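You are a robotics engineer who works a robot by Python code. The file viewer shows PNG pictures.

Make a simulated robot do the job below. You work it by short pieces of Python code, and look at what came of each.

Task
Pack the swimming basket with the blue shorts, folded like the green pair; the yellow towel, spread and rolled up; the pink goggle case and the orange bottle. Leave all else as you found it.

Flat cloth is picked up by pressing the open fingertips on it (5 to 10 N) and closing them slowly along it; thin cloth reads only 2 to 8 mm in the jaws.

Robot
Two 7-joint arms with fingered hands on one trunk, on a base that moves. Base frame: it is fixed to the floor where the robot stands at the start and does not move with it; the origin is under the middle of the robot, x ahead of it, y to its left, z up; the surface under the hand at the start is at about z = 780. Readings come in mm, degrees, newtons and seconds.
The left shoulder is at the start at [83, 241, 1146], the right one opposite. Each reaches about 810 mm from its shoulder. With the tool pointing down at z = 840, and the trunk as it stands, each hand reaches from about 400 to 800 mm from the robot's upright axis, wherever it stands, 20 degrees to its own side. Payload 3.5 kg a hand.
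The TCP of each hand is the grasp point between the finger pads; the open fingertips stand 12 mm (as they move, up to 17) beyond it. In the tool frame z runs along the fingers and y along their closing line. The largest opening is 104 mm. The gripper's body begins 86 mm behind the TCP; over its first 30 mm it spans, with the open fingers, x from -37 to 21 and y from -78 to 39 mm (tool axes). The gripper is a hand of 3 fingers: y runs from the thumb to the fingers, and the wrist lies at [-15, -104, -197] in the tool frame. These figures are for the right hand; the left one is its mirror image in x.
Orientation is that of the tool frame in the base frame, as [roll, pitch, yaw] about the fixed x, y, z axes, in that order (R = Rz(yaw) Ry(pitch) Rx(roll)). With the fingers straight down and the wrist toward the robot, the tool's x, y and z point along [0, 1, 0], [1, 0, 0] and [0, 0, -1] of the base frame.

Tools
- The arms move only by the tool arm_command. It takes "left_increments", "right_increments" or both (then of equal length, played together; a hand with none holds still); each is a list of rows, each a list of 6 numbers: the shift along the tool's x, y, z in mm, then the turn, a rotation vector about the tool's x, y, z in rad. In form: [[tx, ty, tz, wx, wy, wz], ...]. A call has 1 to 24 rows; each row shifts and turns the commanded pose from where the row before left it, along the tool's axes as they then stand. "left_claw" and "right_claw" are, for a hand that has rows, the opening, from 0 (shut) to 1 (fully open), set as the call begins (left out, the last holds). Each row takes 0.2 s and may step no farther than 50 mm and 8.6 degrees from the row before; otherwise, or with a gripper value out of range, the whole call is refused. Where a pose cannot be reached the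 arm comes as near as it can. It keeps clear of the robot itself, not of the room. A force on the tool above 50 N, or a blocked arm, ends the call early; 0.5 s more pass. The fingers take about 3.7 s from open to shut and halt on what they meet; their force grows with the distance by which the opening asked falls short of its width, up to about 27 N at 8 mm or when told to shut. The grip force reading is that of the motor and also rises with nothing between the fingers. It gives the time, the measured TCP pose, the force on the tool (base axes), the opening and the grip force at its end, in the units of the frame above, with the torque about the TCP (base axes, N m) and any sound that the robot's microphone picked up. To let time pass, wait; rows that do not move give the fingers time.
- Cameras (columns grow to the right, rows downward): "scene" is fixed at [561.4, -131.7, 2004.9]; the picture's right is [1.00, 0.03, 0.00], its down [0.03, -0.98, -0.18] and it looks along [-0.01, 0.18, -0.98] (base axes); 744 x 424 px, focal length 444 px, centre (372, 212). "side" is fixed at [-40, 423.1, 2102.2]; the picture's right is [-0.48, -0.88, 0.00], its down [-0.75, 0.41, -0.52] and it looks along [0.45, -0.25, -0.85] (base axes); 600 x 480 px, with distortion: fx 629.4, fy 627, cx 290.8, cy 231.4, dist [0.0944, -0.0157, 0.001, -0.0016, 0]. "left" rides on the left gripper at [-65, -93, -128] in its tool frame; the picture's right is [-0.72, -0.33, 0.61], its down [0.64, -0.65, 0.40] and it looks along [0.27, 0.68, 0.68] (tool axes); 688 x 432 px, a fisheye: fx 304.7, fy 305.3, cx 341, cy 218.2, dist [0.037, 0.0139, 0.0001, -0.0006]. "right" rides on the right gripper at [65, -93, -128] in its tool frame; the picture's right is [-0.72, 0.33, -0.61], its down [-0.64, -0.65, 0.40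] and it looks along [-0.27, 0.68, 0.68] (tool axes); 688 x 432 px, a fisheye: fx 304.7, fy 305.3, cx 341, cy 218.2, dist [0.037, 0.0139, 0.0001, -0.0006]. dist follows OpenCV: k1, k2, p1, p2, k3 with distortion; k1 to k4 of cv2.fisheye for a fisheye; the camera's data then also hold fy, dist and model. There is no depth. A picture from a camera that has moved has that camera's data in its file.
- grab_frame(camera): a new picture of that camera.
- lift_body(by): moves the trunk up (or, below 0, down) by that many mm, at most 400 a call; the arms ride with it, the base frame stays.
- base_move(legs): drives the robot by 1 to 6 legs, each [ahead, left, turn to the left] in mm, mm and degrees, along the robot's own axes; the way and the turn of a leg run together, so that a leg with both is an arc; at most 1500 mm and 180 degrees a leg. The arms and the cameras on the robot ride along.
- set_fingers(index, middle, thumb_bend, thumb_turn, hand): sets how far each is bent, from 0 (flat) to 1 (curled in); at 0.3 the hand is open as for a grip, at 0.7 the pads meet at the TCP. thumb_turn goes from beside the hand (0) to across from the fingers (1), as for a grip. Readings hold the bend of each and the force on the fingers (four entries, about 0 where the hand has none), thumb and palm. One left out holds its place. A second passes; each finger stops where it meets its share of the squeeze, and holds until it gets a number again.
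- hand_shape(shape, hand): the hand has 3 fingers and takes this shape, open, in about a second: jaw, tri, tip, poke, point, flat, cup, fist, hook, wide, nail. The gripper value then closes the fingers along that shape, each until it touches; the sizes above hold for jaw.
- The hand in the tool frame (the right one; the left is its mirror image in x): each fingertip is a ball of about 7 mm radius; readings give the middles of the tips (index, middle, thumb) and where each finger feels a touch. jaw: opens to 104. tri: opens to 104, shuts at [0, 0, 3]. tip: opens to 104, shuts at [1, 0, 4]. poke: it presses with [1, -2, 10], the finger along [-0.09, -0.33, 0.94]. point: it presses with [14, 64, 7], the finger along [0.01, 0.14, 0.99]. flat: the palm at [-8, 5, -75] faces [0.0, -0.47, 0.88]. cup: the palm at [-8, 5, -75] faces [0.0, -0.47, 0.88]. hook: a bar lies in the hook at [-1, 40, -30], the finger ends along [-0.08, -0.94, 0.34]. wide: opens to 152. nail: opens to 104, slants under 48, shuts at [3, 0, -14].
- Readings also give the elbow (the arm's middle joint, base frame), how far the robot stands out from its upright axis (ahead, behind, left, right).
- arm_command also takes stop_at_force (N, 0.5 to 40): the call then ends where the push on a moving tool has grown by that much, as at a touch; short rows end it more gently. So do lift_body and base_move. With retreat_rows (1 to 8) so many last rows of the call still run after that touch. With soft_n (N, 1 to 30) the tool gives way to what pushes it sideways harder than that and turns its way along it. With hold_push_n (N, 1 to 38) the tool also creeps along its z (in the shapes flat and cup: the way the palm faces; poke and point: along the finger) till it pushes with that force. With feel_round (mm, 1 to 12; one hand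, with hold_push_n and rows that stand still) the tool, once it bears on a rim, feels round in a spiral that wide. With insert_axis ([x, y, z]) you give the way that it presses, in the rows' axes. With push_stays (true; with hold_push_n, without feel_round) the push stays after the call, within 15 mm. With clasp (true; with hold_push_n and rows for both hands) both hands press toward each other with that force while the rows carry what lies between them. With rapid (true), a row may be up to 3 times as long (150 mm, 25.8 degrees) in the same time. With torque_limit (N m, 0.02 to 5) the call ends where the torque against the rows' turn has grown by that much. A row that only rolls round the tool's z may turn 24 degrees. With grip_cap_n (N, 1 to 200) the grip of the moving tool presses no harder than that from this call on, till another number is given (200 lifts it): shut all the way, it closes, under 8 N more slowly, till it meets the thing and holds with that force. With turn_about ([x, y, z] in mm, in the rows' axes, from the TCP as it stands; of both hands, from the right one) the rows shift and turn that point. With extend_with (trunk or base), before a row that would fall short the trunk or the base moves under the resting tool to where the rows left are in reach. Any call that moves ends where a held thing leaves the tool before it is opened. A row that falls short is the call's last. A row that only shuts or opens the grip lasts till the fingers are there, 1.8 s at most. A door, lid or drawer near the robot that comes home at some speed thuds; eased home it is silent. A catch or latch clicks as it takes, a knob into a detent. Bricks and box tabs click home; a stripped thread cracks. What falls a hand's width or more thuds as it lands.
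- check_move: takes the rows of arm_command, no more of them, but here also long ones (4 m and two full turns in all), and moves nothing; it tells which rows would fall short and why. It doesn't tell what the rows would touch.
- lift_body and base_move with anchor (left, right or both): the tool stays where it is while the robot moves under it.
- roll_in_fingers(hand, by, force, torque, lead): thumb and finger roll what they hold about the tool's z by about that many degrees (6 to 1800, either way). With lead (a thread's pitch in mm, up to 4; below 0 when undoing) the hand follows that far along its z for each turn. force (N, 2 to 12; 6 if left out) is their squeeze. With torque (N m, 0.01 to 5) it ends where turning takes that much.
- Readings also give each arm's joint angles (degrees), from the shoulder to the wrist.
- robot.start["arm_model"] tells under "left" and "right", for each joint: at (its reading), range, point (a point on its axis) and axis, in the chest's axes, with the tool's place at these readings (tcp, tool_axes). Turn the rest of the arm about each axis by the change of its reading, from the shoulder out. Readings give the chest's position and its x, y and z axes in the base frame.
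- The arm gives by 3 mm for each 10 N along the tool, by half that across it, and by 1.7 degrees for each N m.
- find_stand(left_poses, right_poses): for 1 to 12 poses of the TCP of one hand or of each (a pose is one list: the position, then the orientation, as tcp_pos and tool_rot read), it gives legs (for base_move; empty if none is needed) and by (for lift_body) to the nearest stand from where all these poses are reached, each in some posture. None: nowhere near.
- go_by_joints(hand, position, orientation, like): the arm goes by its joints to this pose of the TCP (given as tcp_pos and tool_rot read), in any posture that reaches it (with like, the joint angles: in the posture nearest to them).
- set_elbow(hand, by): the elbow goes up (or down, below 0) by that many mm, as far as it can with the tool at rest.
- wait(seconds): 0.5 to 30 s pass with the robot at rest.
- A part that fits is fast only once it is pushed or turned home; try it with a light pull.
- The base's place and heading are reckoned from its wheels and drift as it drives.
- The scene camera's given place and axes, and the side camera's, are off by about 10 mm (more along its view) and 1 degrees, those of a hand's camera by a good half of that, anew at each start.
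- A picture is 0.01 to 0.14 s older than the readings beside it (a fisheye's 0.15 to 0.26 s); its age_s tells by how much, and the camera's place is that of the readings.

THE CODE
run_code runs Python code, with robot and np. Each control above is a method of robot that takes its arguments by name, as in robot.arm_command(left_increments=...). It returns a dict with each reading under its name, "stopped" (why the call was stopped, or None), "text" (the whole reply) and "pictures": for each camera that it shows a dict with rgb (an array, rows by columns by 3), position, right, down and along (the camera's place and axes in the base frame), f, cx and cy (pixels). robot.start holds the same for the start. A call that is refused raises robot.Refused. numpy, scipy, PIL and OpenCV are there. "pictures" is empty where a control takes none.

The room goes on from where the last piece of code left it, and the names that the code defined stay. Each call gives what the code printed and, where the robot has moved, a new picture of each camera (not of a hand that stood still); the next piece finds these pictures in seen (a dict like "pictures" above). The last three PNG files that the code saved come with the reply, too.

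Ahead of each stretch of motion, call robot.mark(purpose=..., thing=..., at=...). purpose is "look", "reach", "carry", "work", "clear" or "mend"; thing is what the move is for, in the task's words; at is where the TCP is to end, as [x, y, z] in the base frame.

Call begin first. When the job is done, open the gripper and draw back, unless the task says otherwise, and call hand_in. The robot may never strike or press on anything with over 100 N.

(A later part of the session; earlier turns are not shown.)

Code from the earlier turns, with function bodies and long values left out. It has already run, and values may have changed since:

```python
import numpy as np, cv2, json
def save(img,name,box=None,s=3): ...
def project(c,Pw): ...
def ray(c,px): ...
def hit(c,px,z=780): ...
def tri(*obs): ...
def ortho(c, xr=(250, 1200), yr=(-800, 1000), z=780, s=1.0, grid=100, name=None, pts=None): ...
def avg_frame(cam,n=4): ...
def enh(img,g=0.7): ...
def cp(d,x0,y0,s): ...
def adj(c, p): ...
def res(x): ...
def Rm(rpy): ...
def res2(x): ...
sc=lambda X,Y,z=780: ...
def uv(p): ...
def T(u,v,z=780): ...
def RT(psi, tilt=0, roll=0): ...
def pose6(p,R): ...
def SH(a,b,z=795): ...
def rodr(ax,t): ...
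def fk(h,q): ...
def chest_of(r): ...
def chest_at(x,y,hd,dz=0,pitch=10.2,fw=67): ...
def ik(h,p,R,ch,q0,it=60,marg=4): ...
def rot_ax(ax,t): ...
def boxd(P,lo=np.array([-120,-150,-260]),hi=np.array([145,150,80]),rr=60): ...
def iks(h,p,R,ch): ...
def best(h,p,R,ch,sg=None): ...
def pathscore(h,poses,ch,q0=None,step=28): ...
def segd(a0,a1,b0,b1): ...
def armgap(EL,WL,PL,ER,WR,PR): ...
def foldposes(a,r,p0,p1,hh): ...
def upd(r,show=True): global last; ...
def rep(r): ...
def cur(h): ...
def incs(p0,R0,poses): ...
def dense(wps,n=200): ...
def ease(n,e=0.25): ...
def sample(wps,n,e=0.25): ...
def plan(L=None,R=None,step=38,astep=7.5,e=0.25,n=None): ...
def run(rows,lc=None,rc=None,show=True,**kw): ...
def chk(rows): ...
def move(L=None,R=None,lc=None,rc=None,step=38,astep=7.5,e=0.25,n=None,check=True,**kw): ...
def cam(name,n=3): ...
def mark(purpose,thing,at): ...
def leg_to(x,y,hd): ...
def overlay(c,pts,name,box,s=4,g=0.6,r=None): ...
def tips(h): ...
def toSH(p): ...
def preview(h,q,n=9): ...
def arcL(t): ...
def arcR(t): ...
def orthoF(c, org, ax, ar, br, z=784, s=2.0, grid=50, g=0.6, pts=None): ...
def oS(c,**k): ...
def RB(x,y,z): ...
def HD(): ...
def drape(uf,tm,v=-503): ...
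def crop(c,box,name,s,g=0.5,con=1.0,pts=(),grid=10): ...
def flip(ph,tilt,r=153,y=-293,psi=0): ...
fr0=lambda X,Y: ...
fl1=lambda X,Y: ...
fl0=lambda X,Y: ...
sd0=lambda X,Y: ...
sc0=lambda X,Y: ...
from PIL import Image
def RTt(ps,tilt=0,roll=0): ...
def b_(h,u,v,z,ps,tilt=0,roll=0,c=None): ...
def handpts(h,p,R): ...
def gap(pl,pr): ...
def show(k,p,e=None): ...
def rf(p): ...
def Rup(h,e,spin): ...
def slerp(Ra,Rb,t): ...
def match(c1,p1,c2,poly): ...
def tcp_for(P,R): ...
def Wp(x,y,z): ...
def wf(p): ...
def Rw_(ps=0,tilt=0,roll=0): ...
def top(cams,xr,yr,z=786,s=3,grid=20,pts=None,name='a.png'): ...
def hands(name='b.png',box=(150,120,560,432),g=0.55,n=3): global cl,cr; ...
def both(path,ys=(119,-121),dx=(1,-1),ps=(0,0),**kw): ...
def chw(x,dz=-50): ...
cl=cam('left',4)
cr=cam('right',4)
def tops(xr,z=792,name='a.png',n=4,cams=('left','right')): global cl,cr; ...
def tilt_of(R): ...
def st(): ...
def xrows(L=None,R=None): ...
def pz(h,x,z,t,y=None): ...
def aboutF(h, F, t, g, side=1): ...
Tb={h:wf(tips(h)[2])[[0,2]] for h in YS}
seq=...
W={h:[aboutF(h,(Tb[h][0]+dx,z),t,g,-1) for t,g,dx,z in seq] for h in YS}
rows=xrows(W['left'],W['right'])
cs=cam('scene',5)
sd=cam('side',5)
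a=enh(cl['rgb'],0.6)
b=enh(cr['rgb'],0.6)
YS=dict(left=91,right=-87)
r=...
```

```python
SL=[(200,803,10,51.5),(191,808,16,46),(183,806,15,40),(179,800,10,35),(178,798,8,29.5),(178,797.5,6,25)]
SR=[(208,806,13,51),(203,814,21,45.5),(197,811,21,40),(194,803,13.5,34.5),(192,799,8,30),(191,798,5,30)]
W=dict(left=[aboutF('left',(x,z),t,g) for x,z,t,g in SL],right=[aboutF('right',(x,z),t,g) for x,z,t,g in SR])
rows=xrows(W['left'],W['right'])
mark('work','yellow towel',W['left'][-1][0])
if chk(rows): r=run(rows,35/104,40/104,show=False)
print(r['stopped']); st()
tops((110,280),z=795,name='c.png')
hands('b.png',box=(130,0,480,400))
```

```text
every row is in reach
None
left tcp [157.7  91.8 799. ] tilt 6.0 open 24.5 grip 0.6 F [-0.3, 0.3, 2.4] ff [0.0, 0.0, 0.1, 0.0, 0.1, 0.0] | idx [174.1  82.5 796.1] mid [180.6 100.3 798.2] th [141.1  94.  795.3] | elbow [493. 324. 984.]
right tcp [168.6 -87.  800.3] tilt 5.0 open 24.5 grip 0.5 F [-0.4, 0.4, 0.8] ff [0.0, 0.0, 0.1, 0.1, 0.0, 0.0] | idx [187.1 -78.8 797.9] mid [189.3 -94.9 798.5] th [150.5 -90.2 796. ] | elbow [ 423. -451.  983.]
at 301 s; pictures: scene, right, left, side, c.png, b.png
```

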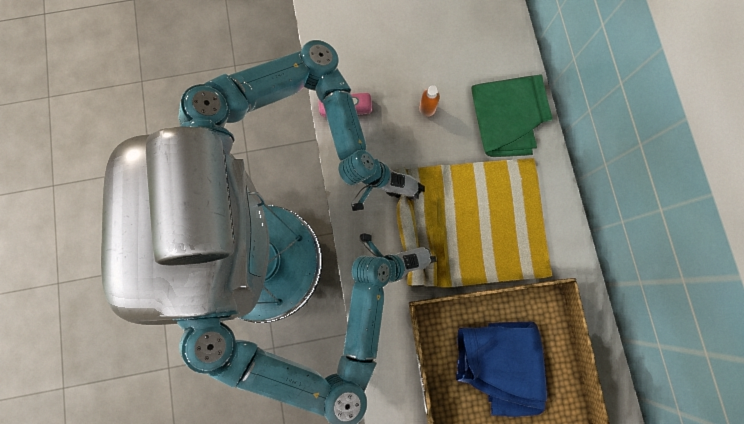

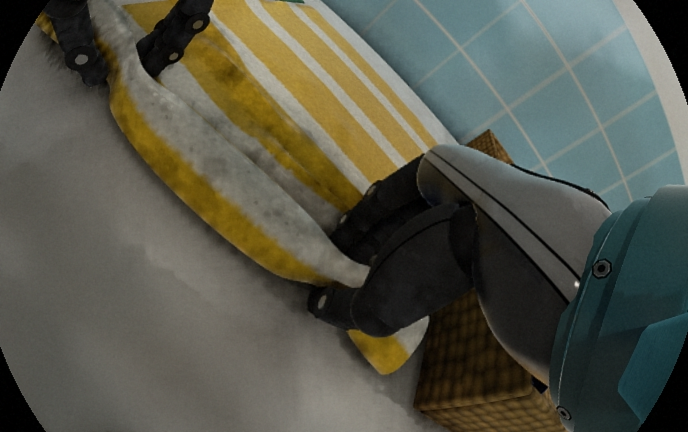

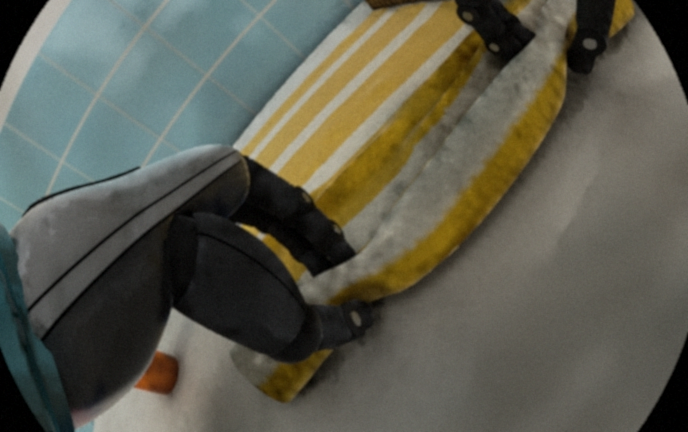

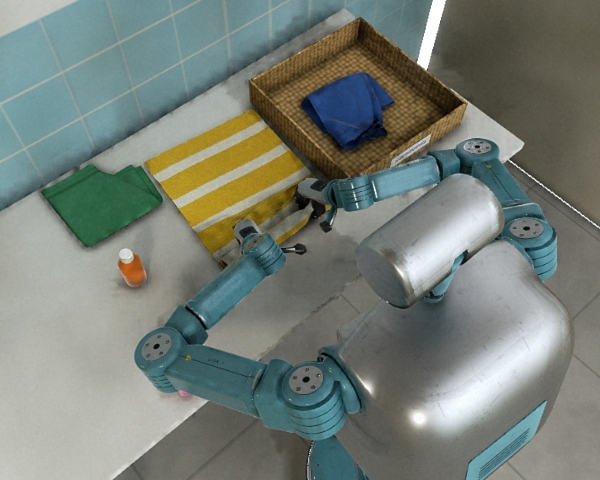

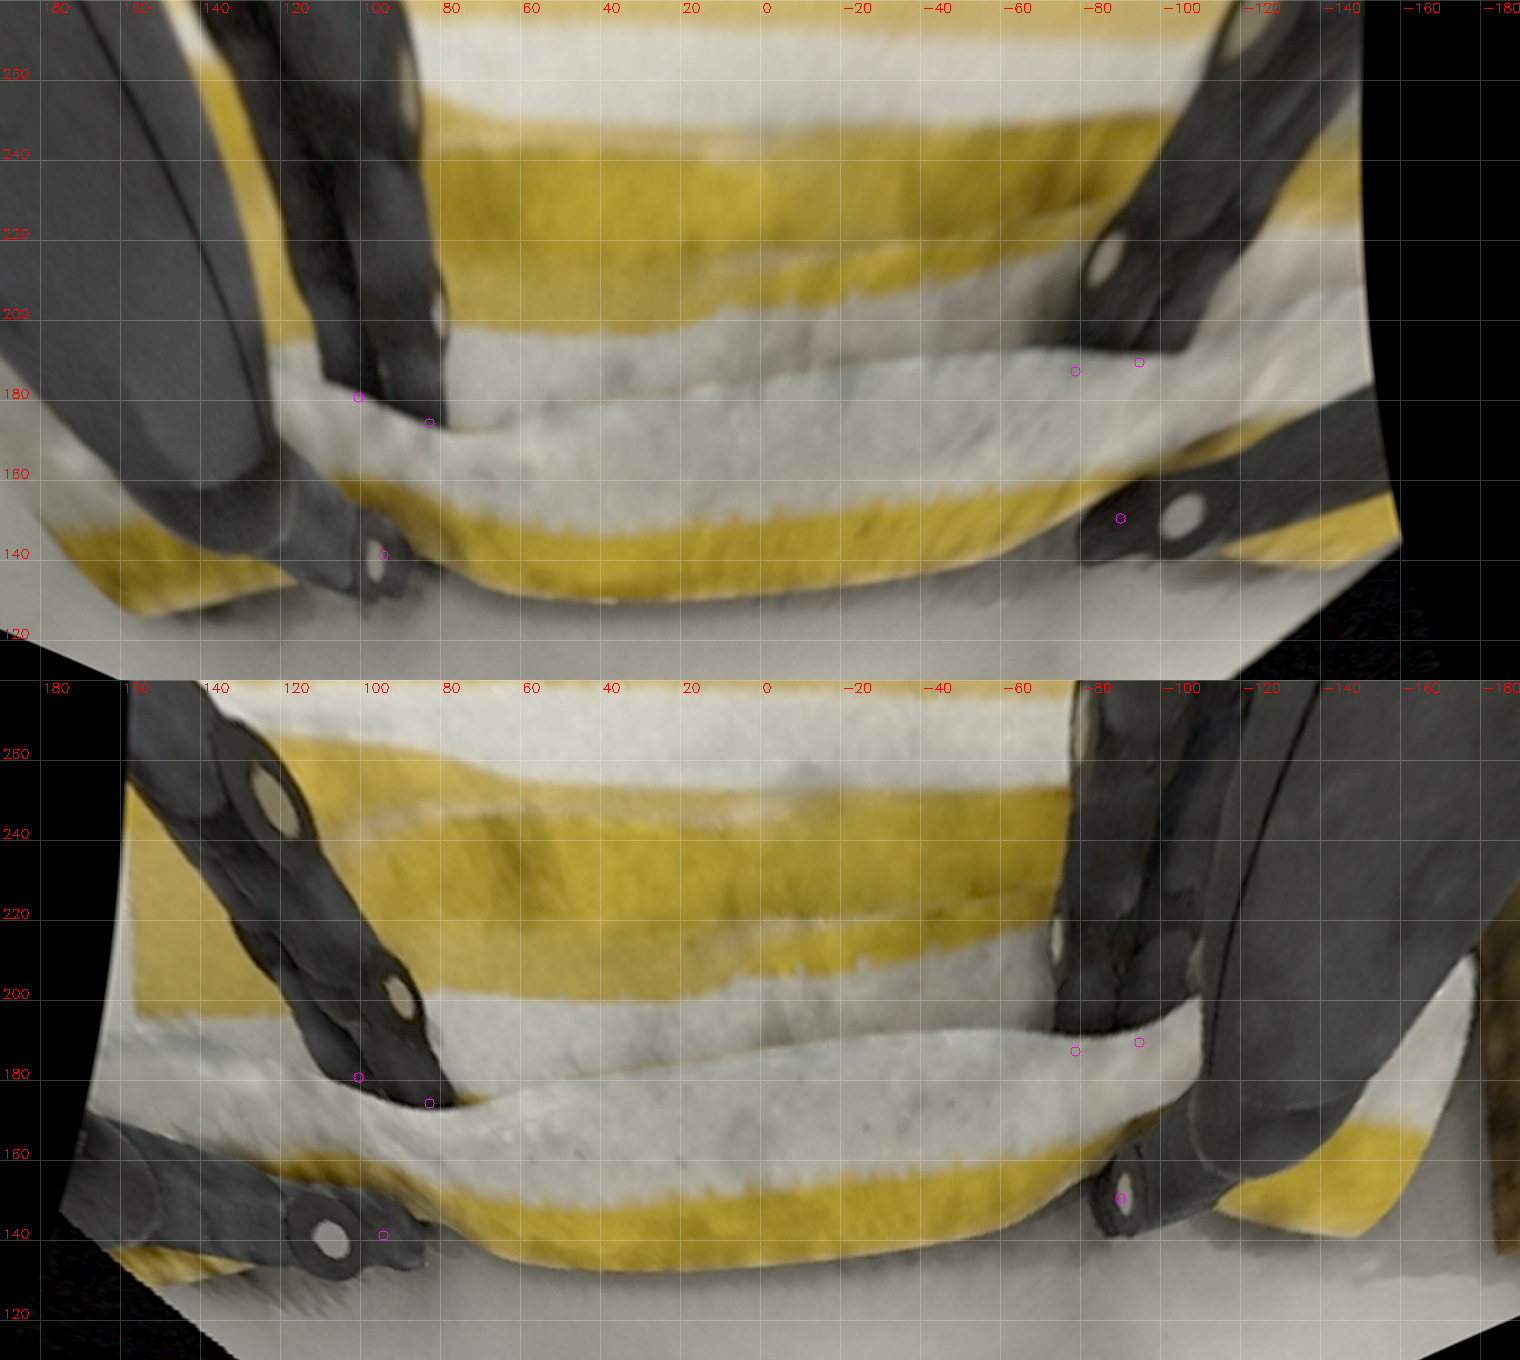

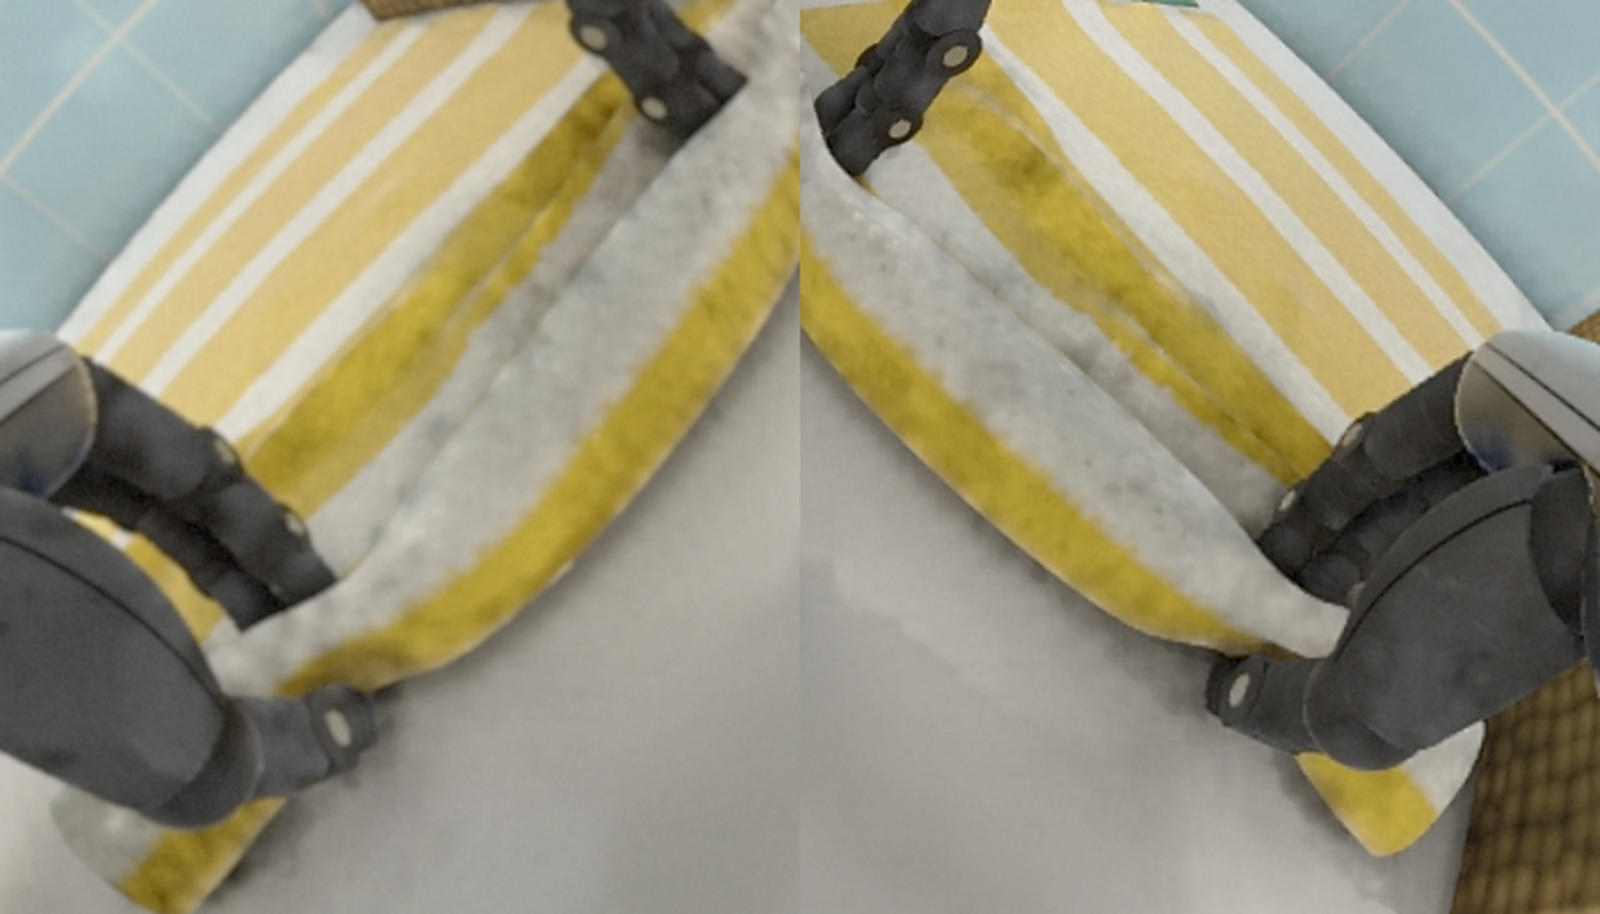

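```python
Fp={h:wf((tips(h)[0]+tips(h)[1])/2)[[0,2]] for h in YS}; print(Fp)
n=7
W={}
for h,xe in(('left',168),('right',168)):
    W[h]=[]
    t0=tilt_of(cur(h)[1])
    for i in range(1,n+1):
        s=i/n
        W[h].append(aboutF(h,(Fp[h][0]+(xe-Fp[h][0])*s,Fp[h][1]+(801-Fp[h][1])*s),t0+(-46-t0)*s,24.5))
rows=xrows(W['left'],W['right'])
if chk(rows): r=run(rows,show=False)
print(r['stopped']); st()
cs=cam('scene',5); sd=cam('side',5)
f1=crop(sd,(190,160,360,290),'a.png',7,g=0.7)
tops((100,260),z=805,name='c.png')
hands('b.png',box=(100,0,500,432))
```

```text
{'left': array([177.3, 797.2]), 'right': array([188.2, 798.2])}
every row is in reach
None
left tcp [157.6  91.  818.2] tilt -46.1 open 15.6 grip 0.2 F [0.2, 0.7, -0.3] ff [0.1, 0.1, 0.1, 0.0, 0.0, 0.0] | idx [165.7  84.  804.4] mid [168.5 100.  801.7] th [144.7  92.7 828.4] | elbow [ 538.  199. 1028.]
right tcp [157.  -86.4 817.6] tilt -46.0 open 24.1 grip 0.7 F [1.1, -1.2, -0.6] ff [0.0, 0.1, 0.0, 0.1, 0.0, 0.0] | idx [166.5 -79.4 801. ] mid [169.2 -95.4 801.3] th [142.3 -89.1 829.2] | elbow [ 484. -345. 1025.]
at 303 s; pictures: scene, right, left, side, a.png, c.png, b.png
```

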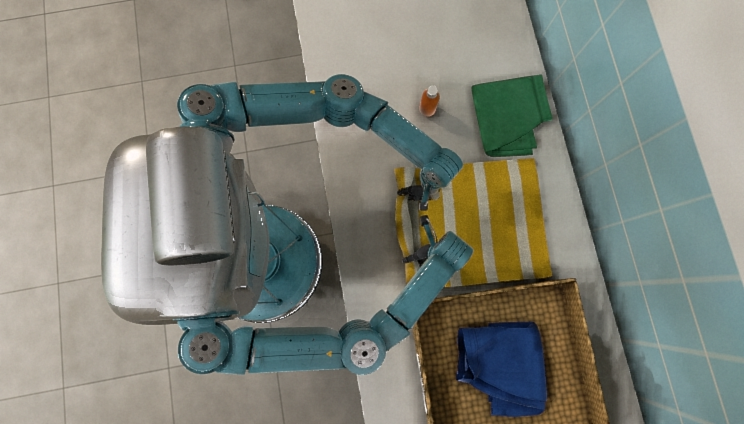

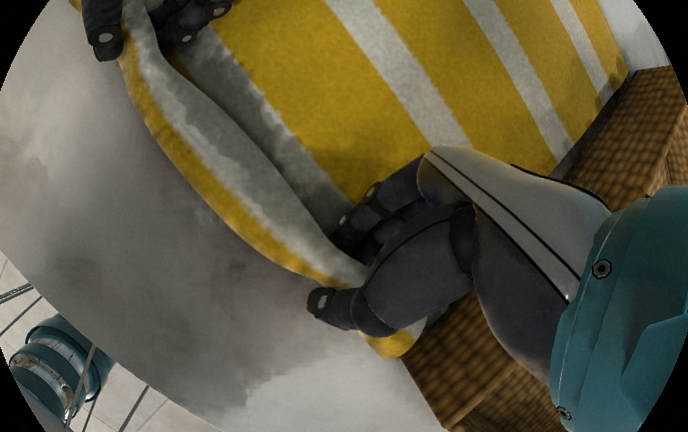

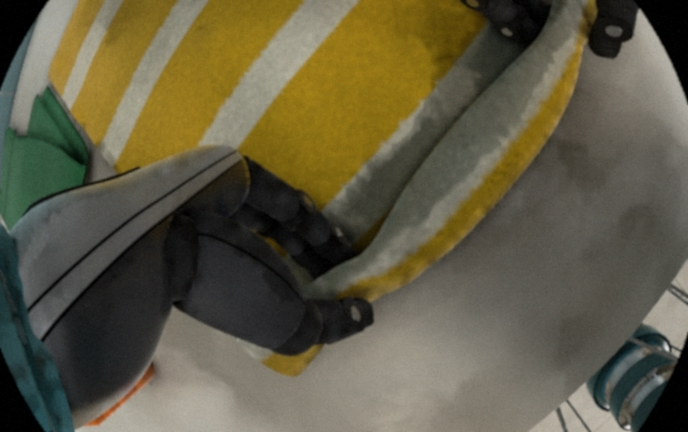

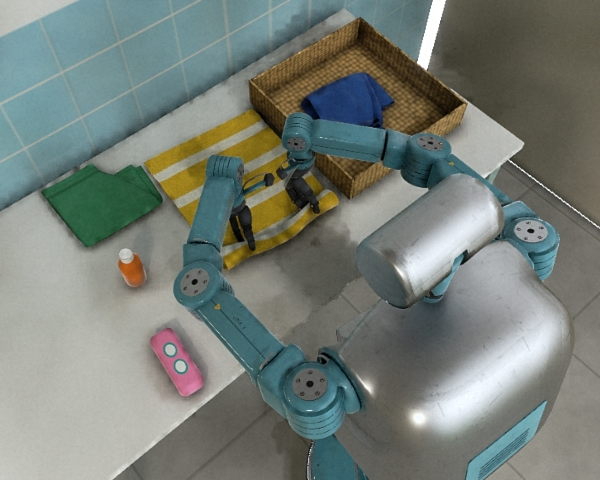

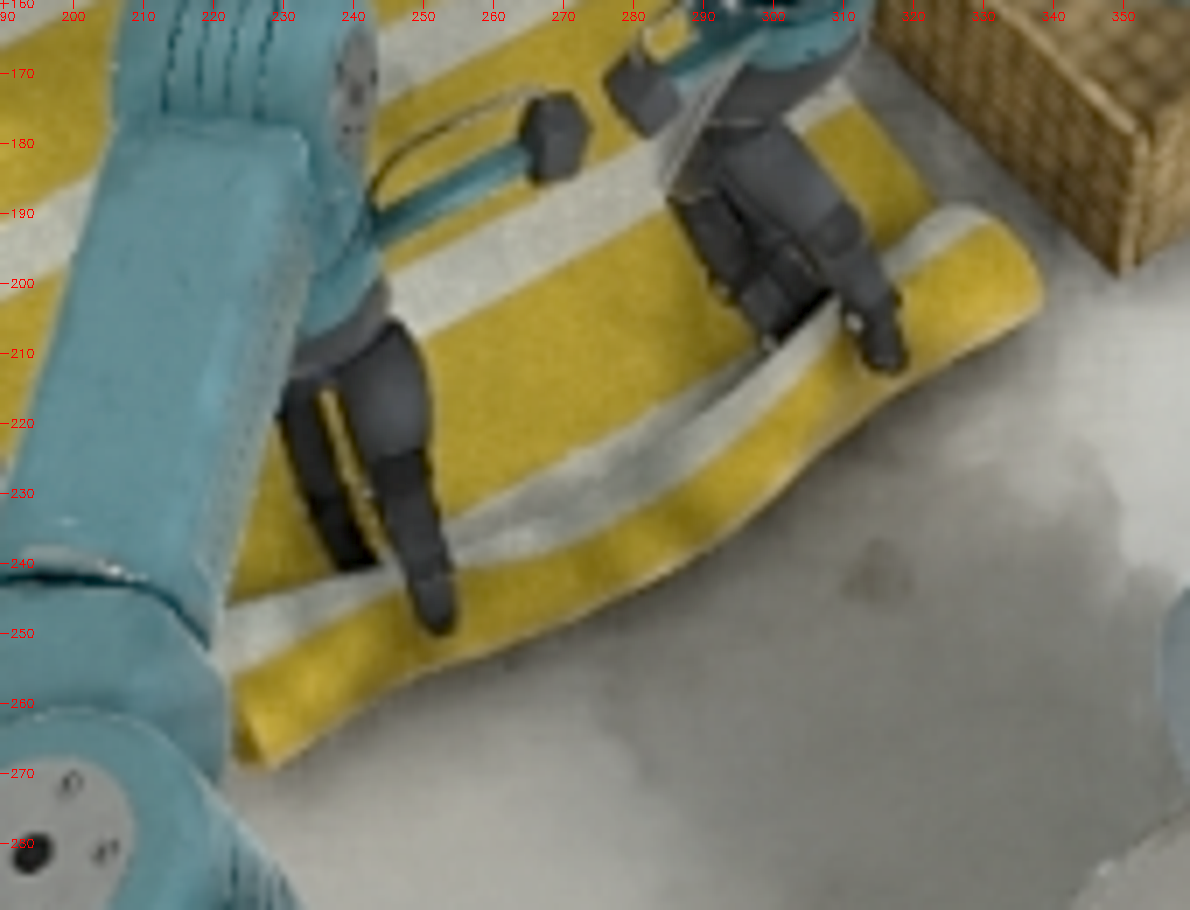

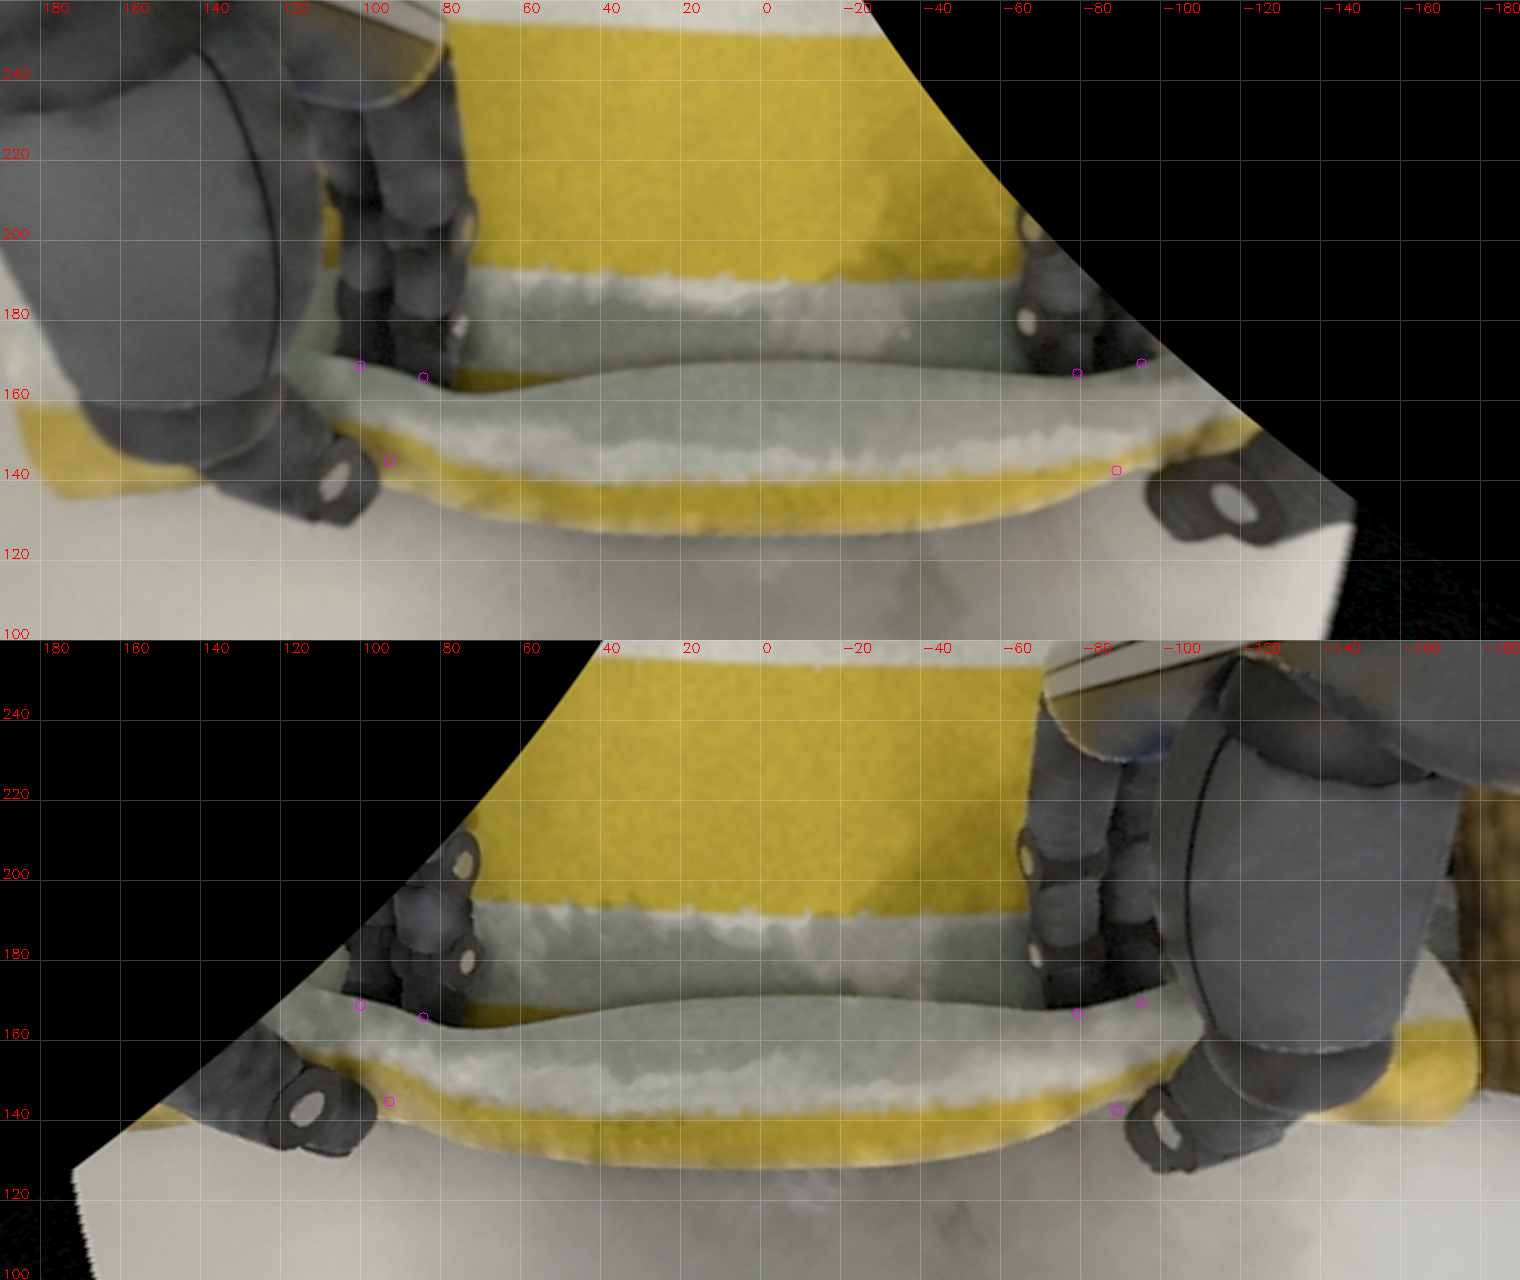

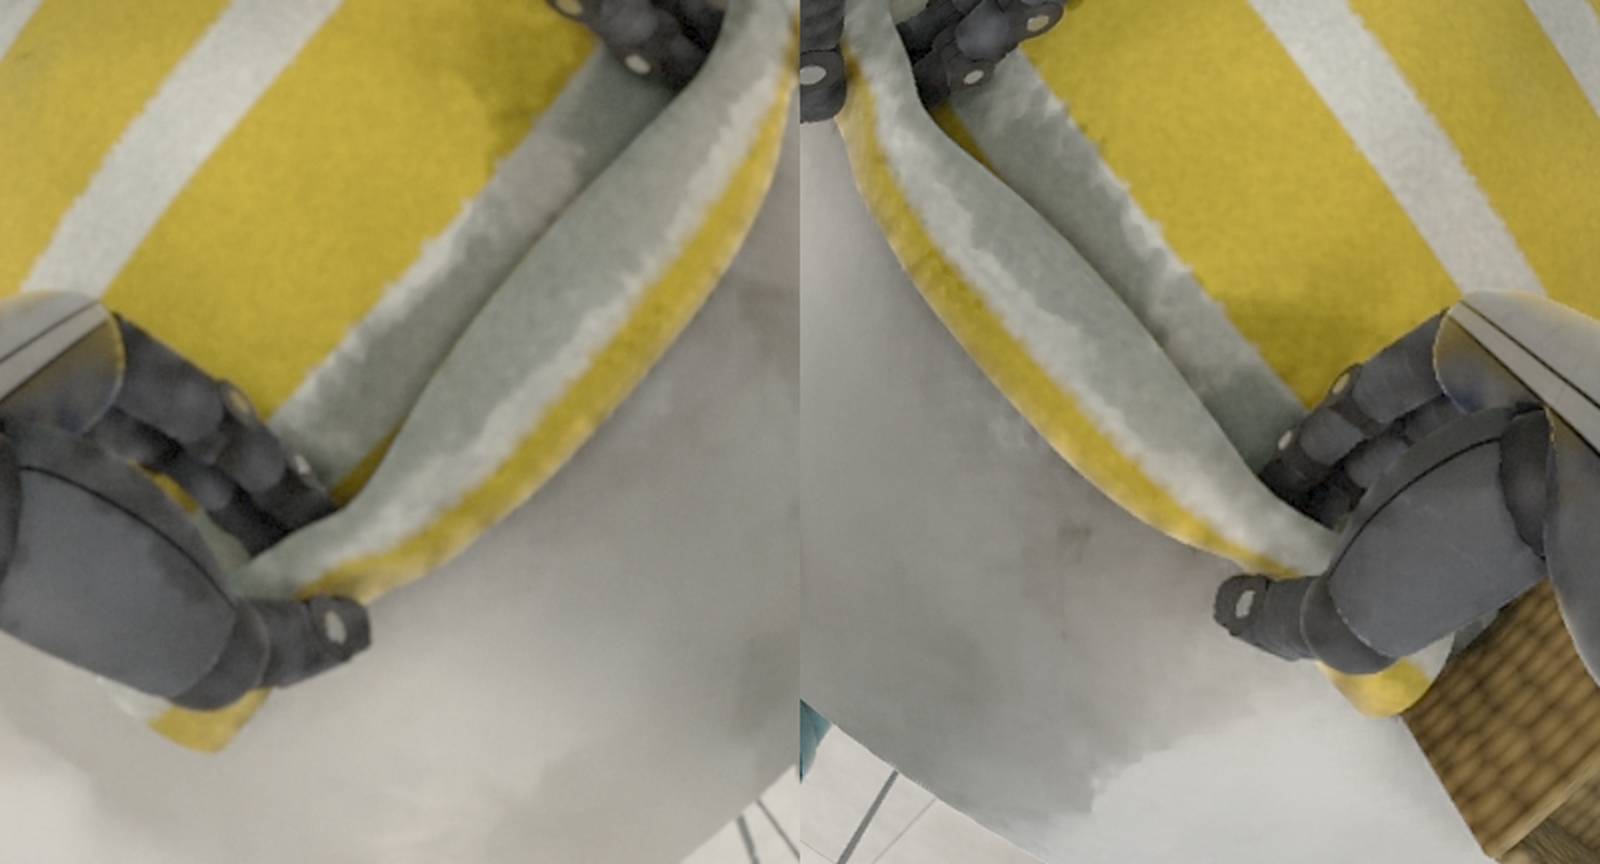

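```python
Tb={h:wf(tips(h)[2])[[0,2]] for h in YS}; print(Tb)
seq=[(-43,4,1,829),(-36,9.5,3,828.5),(-28,15,7,827),(-20,20.5,12,825),(-13,26,18,823),(-8,26,24,821)]
g0=dict(left=17,right=24)
W={h:[aboutF(h,(143+dx,z),t,min(g0[h]+g,46),-1) for t,g,dx,z in seq] for h in YS}
rows=xrows(W['left'],W['right'])
if chk(rows): r=run(rows,46/104,46/104,show=False)
print(r['stopped']); st()
cs=cam('scene',5); sd=cam('side',5)
top([cs],(100,300),(-200,200),z=800,s=3.5,grid=20,name='a.png',pts=tips('left')+tips('right'))
tops((110,270),z=805,name='c.png')
hands('b.png',box=(100,0,500,432))
```

```text
{'left': array([144.7, 828.4]), 'right': array([142.3, 829.2])}
every row is in reach
None
left tcp [195.8  90.6 820. ] tilt -8.1 open 43.9 grip 0.0 F [-0.8, 0.4, -0.7] ff [0.0, 0.0, 0.1, 0.0, 0.0, 0.0] | idx [224.4  80.4 812. ] mid [225.9  97.2 812.2] th [164.4  95.2 821.6] | elbow [ 519.  288. 1015.]
right tcp [197.5 -87.7 819.9] tilt -8.1 open 44.0 grip 0.0 F [-0.2, -0.5, 0.5] ff [0.1, 0.0, 0.0, 0.0, 0.0, 0.1] | idx [225.4 -78.1 811.6] mid [228.4 -93.8 811.3] th [165.9 -91.9 820.8] | elbow [ 450. -426. 1013.]
at 306 s; pictures: scene, right, left, side, a.png, c.png, b.png
```

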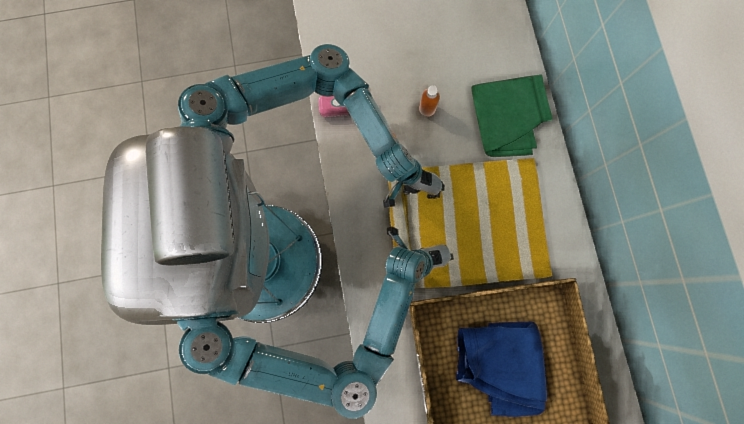

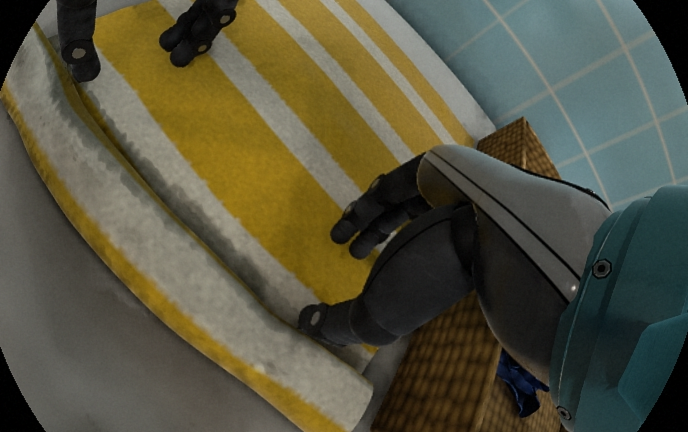

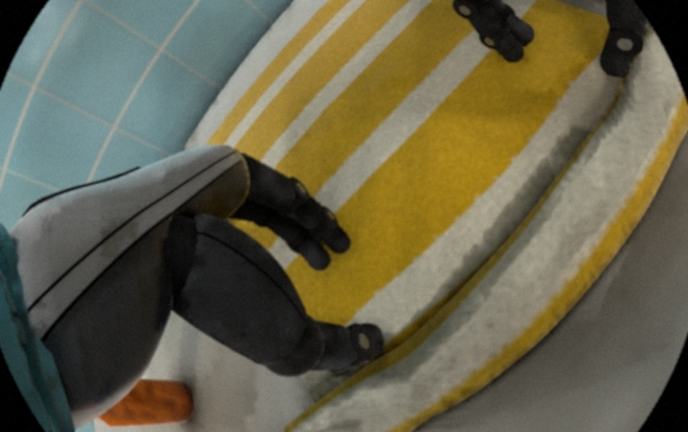

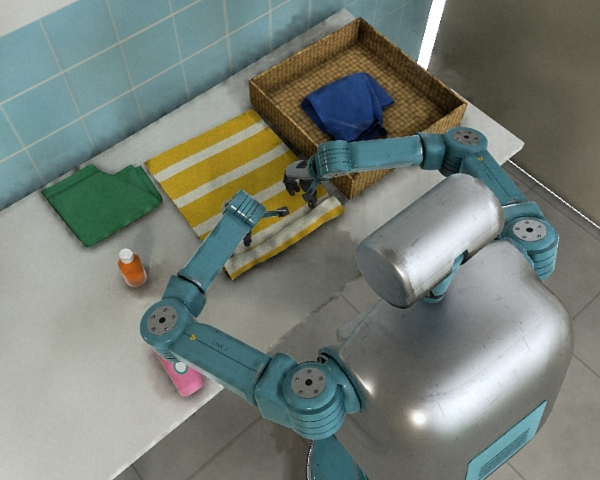

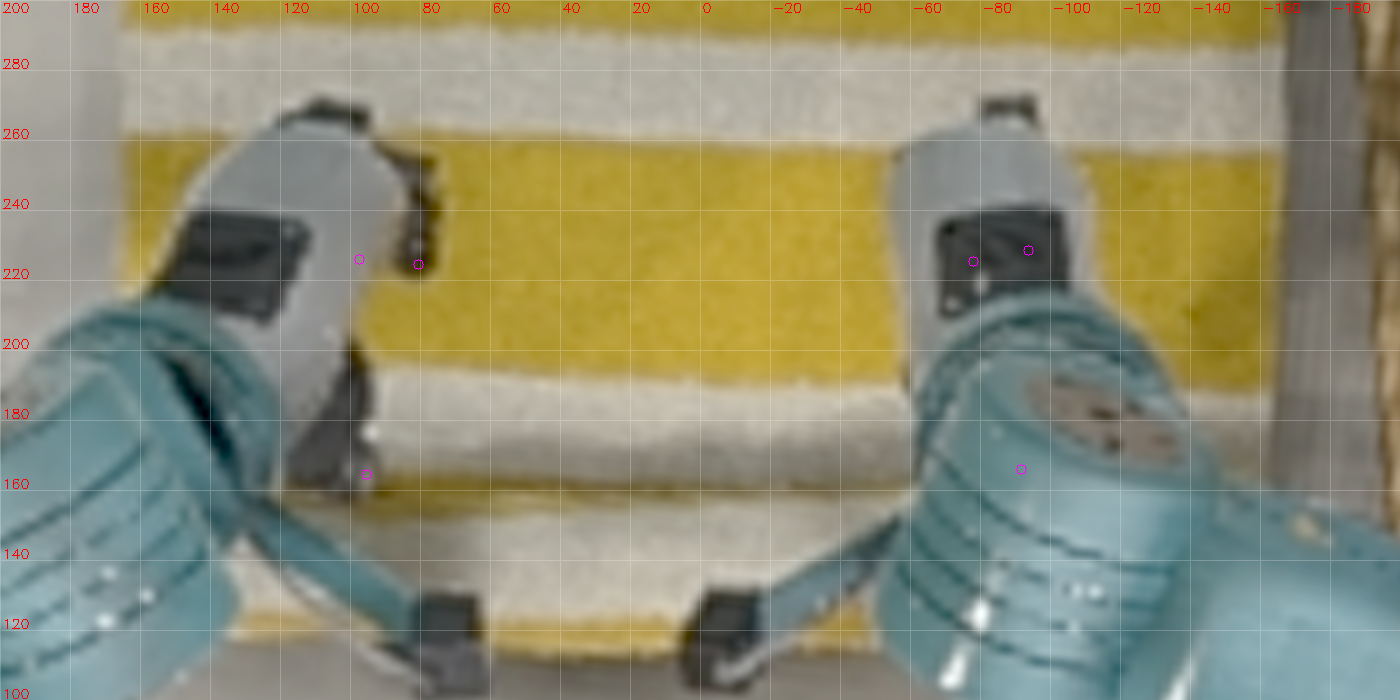

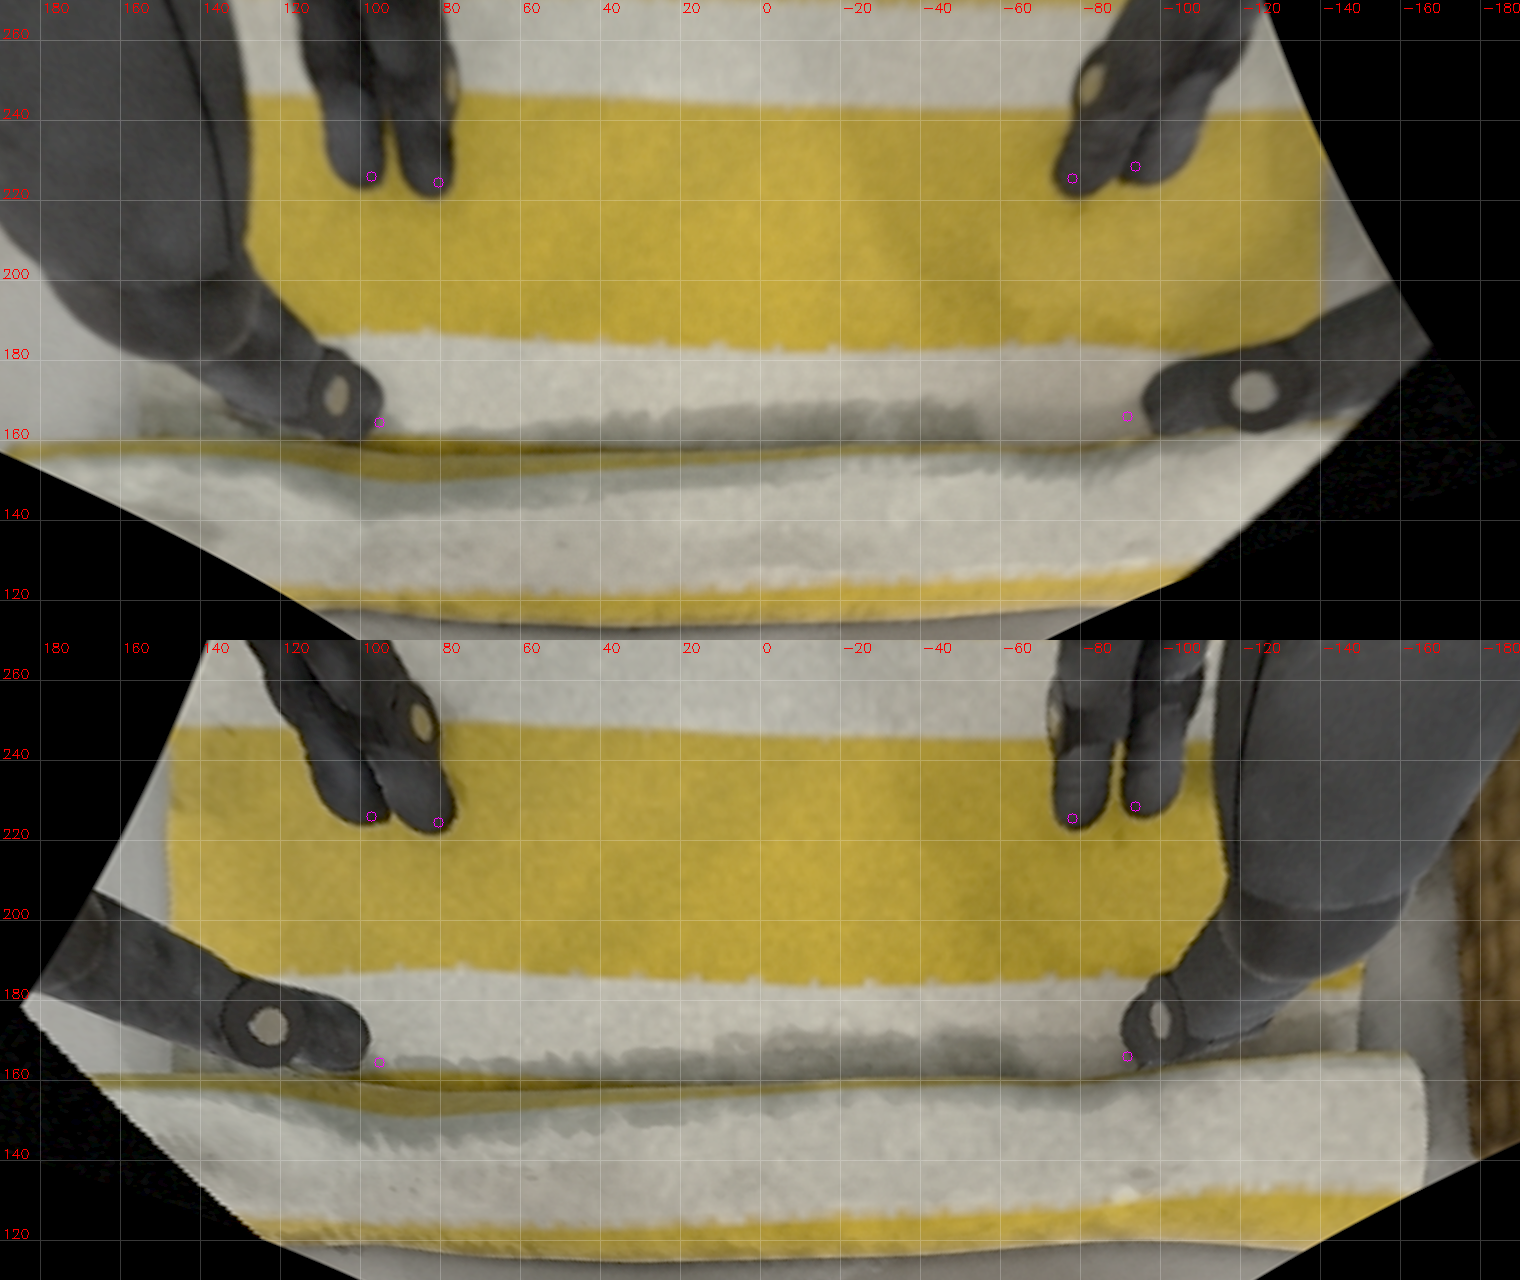

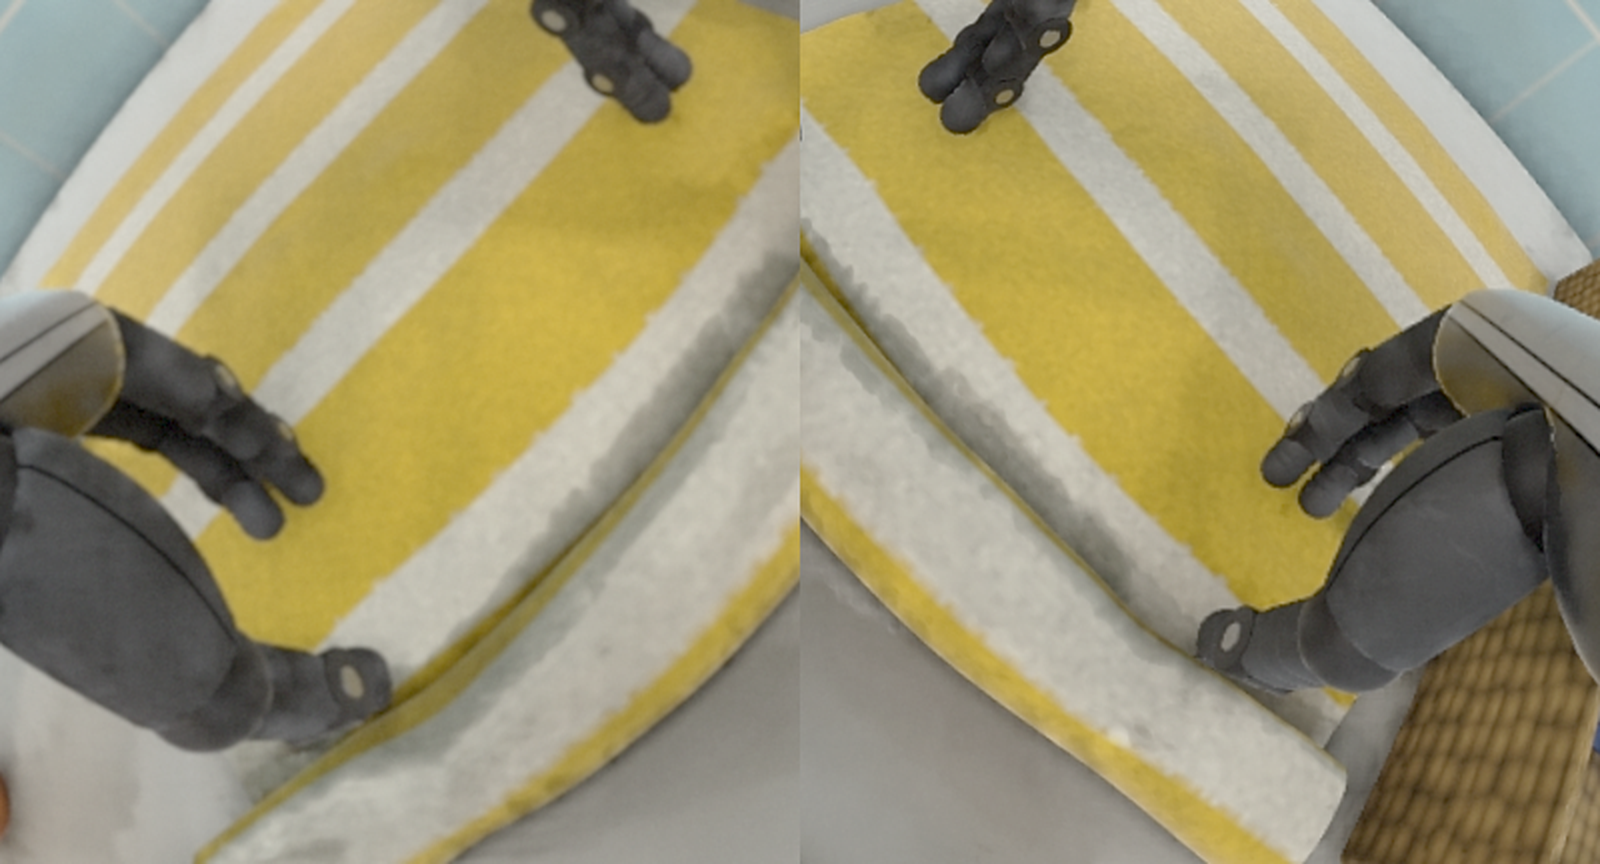

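```python
YS=dict(left=91,right=-87)
F0=dict(left=145,right=147)
mark('reach','yellow towel',aboutF('left',(145,802),11,44)[0])
W={h:[pz(h,172,825,3),aboutF(h,(F0[h]+6,821),12,44),aboutF(h,(F0[h],802),11,44)] for h in YS}
r=move(W['left'],W['right'],n=8,show=False)
print(r['stopped']); st()
tops((80,220),z=795,name='c.png')
```

```text
every row is in reach
None
left tcp [116.1  91.3 801. ] tilt 11.3 open 44.0 grip 0.0 F [0.1, 0.1, 1.0] ff [0.0, 0.0, 0.0, 0.1, 0.0, 0.0] | idx [145.7  80.9 803.3] mid [147.1  97.7 803.3] th [ 86.   95.7 792. ] | elbow [483. 334. 975.]
right tcp [118.  -87.  800.6] tilt 11.3 open 44.0 grip 0.1 F [0.1, 0.1, 0.6] ff [0.1, 0.0, 0.0, 0.0, 0.0, 0.1] | idx [147.  -77.4 802.3] mid [149.9 -93.1 802.4] th [ 87.8 -91.  790.9] | elbow [ 406. -464.  973.]
at 308 s; pictures: scene, right, left, side, c.png
```

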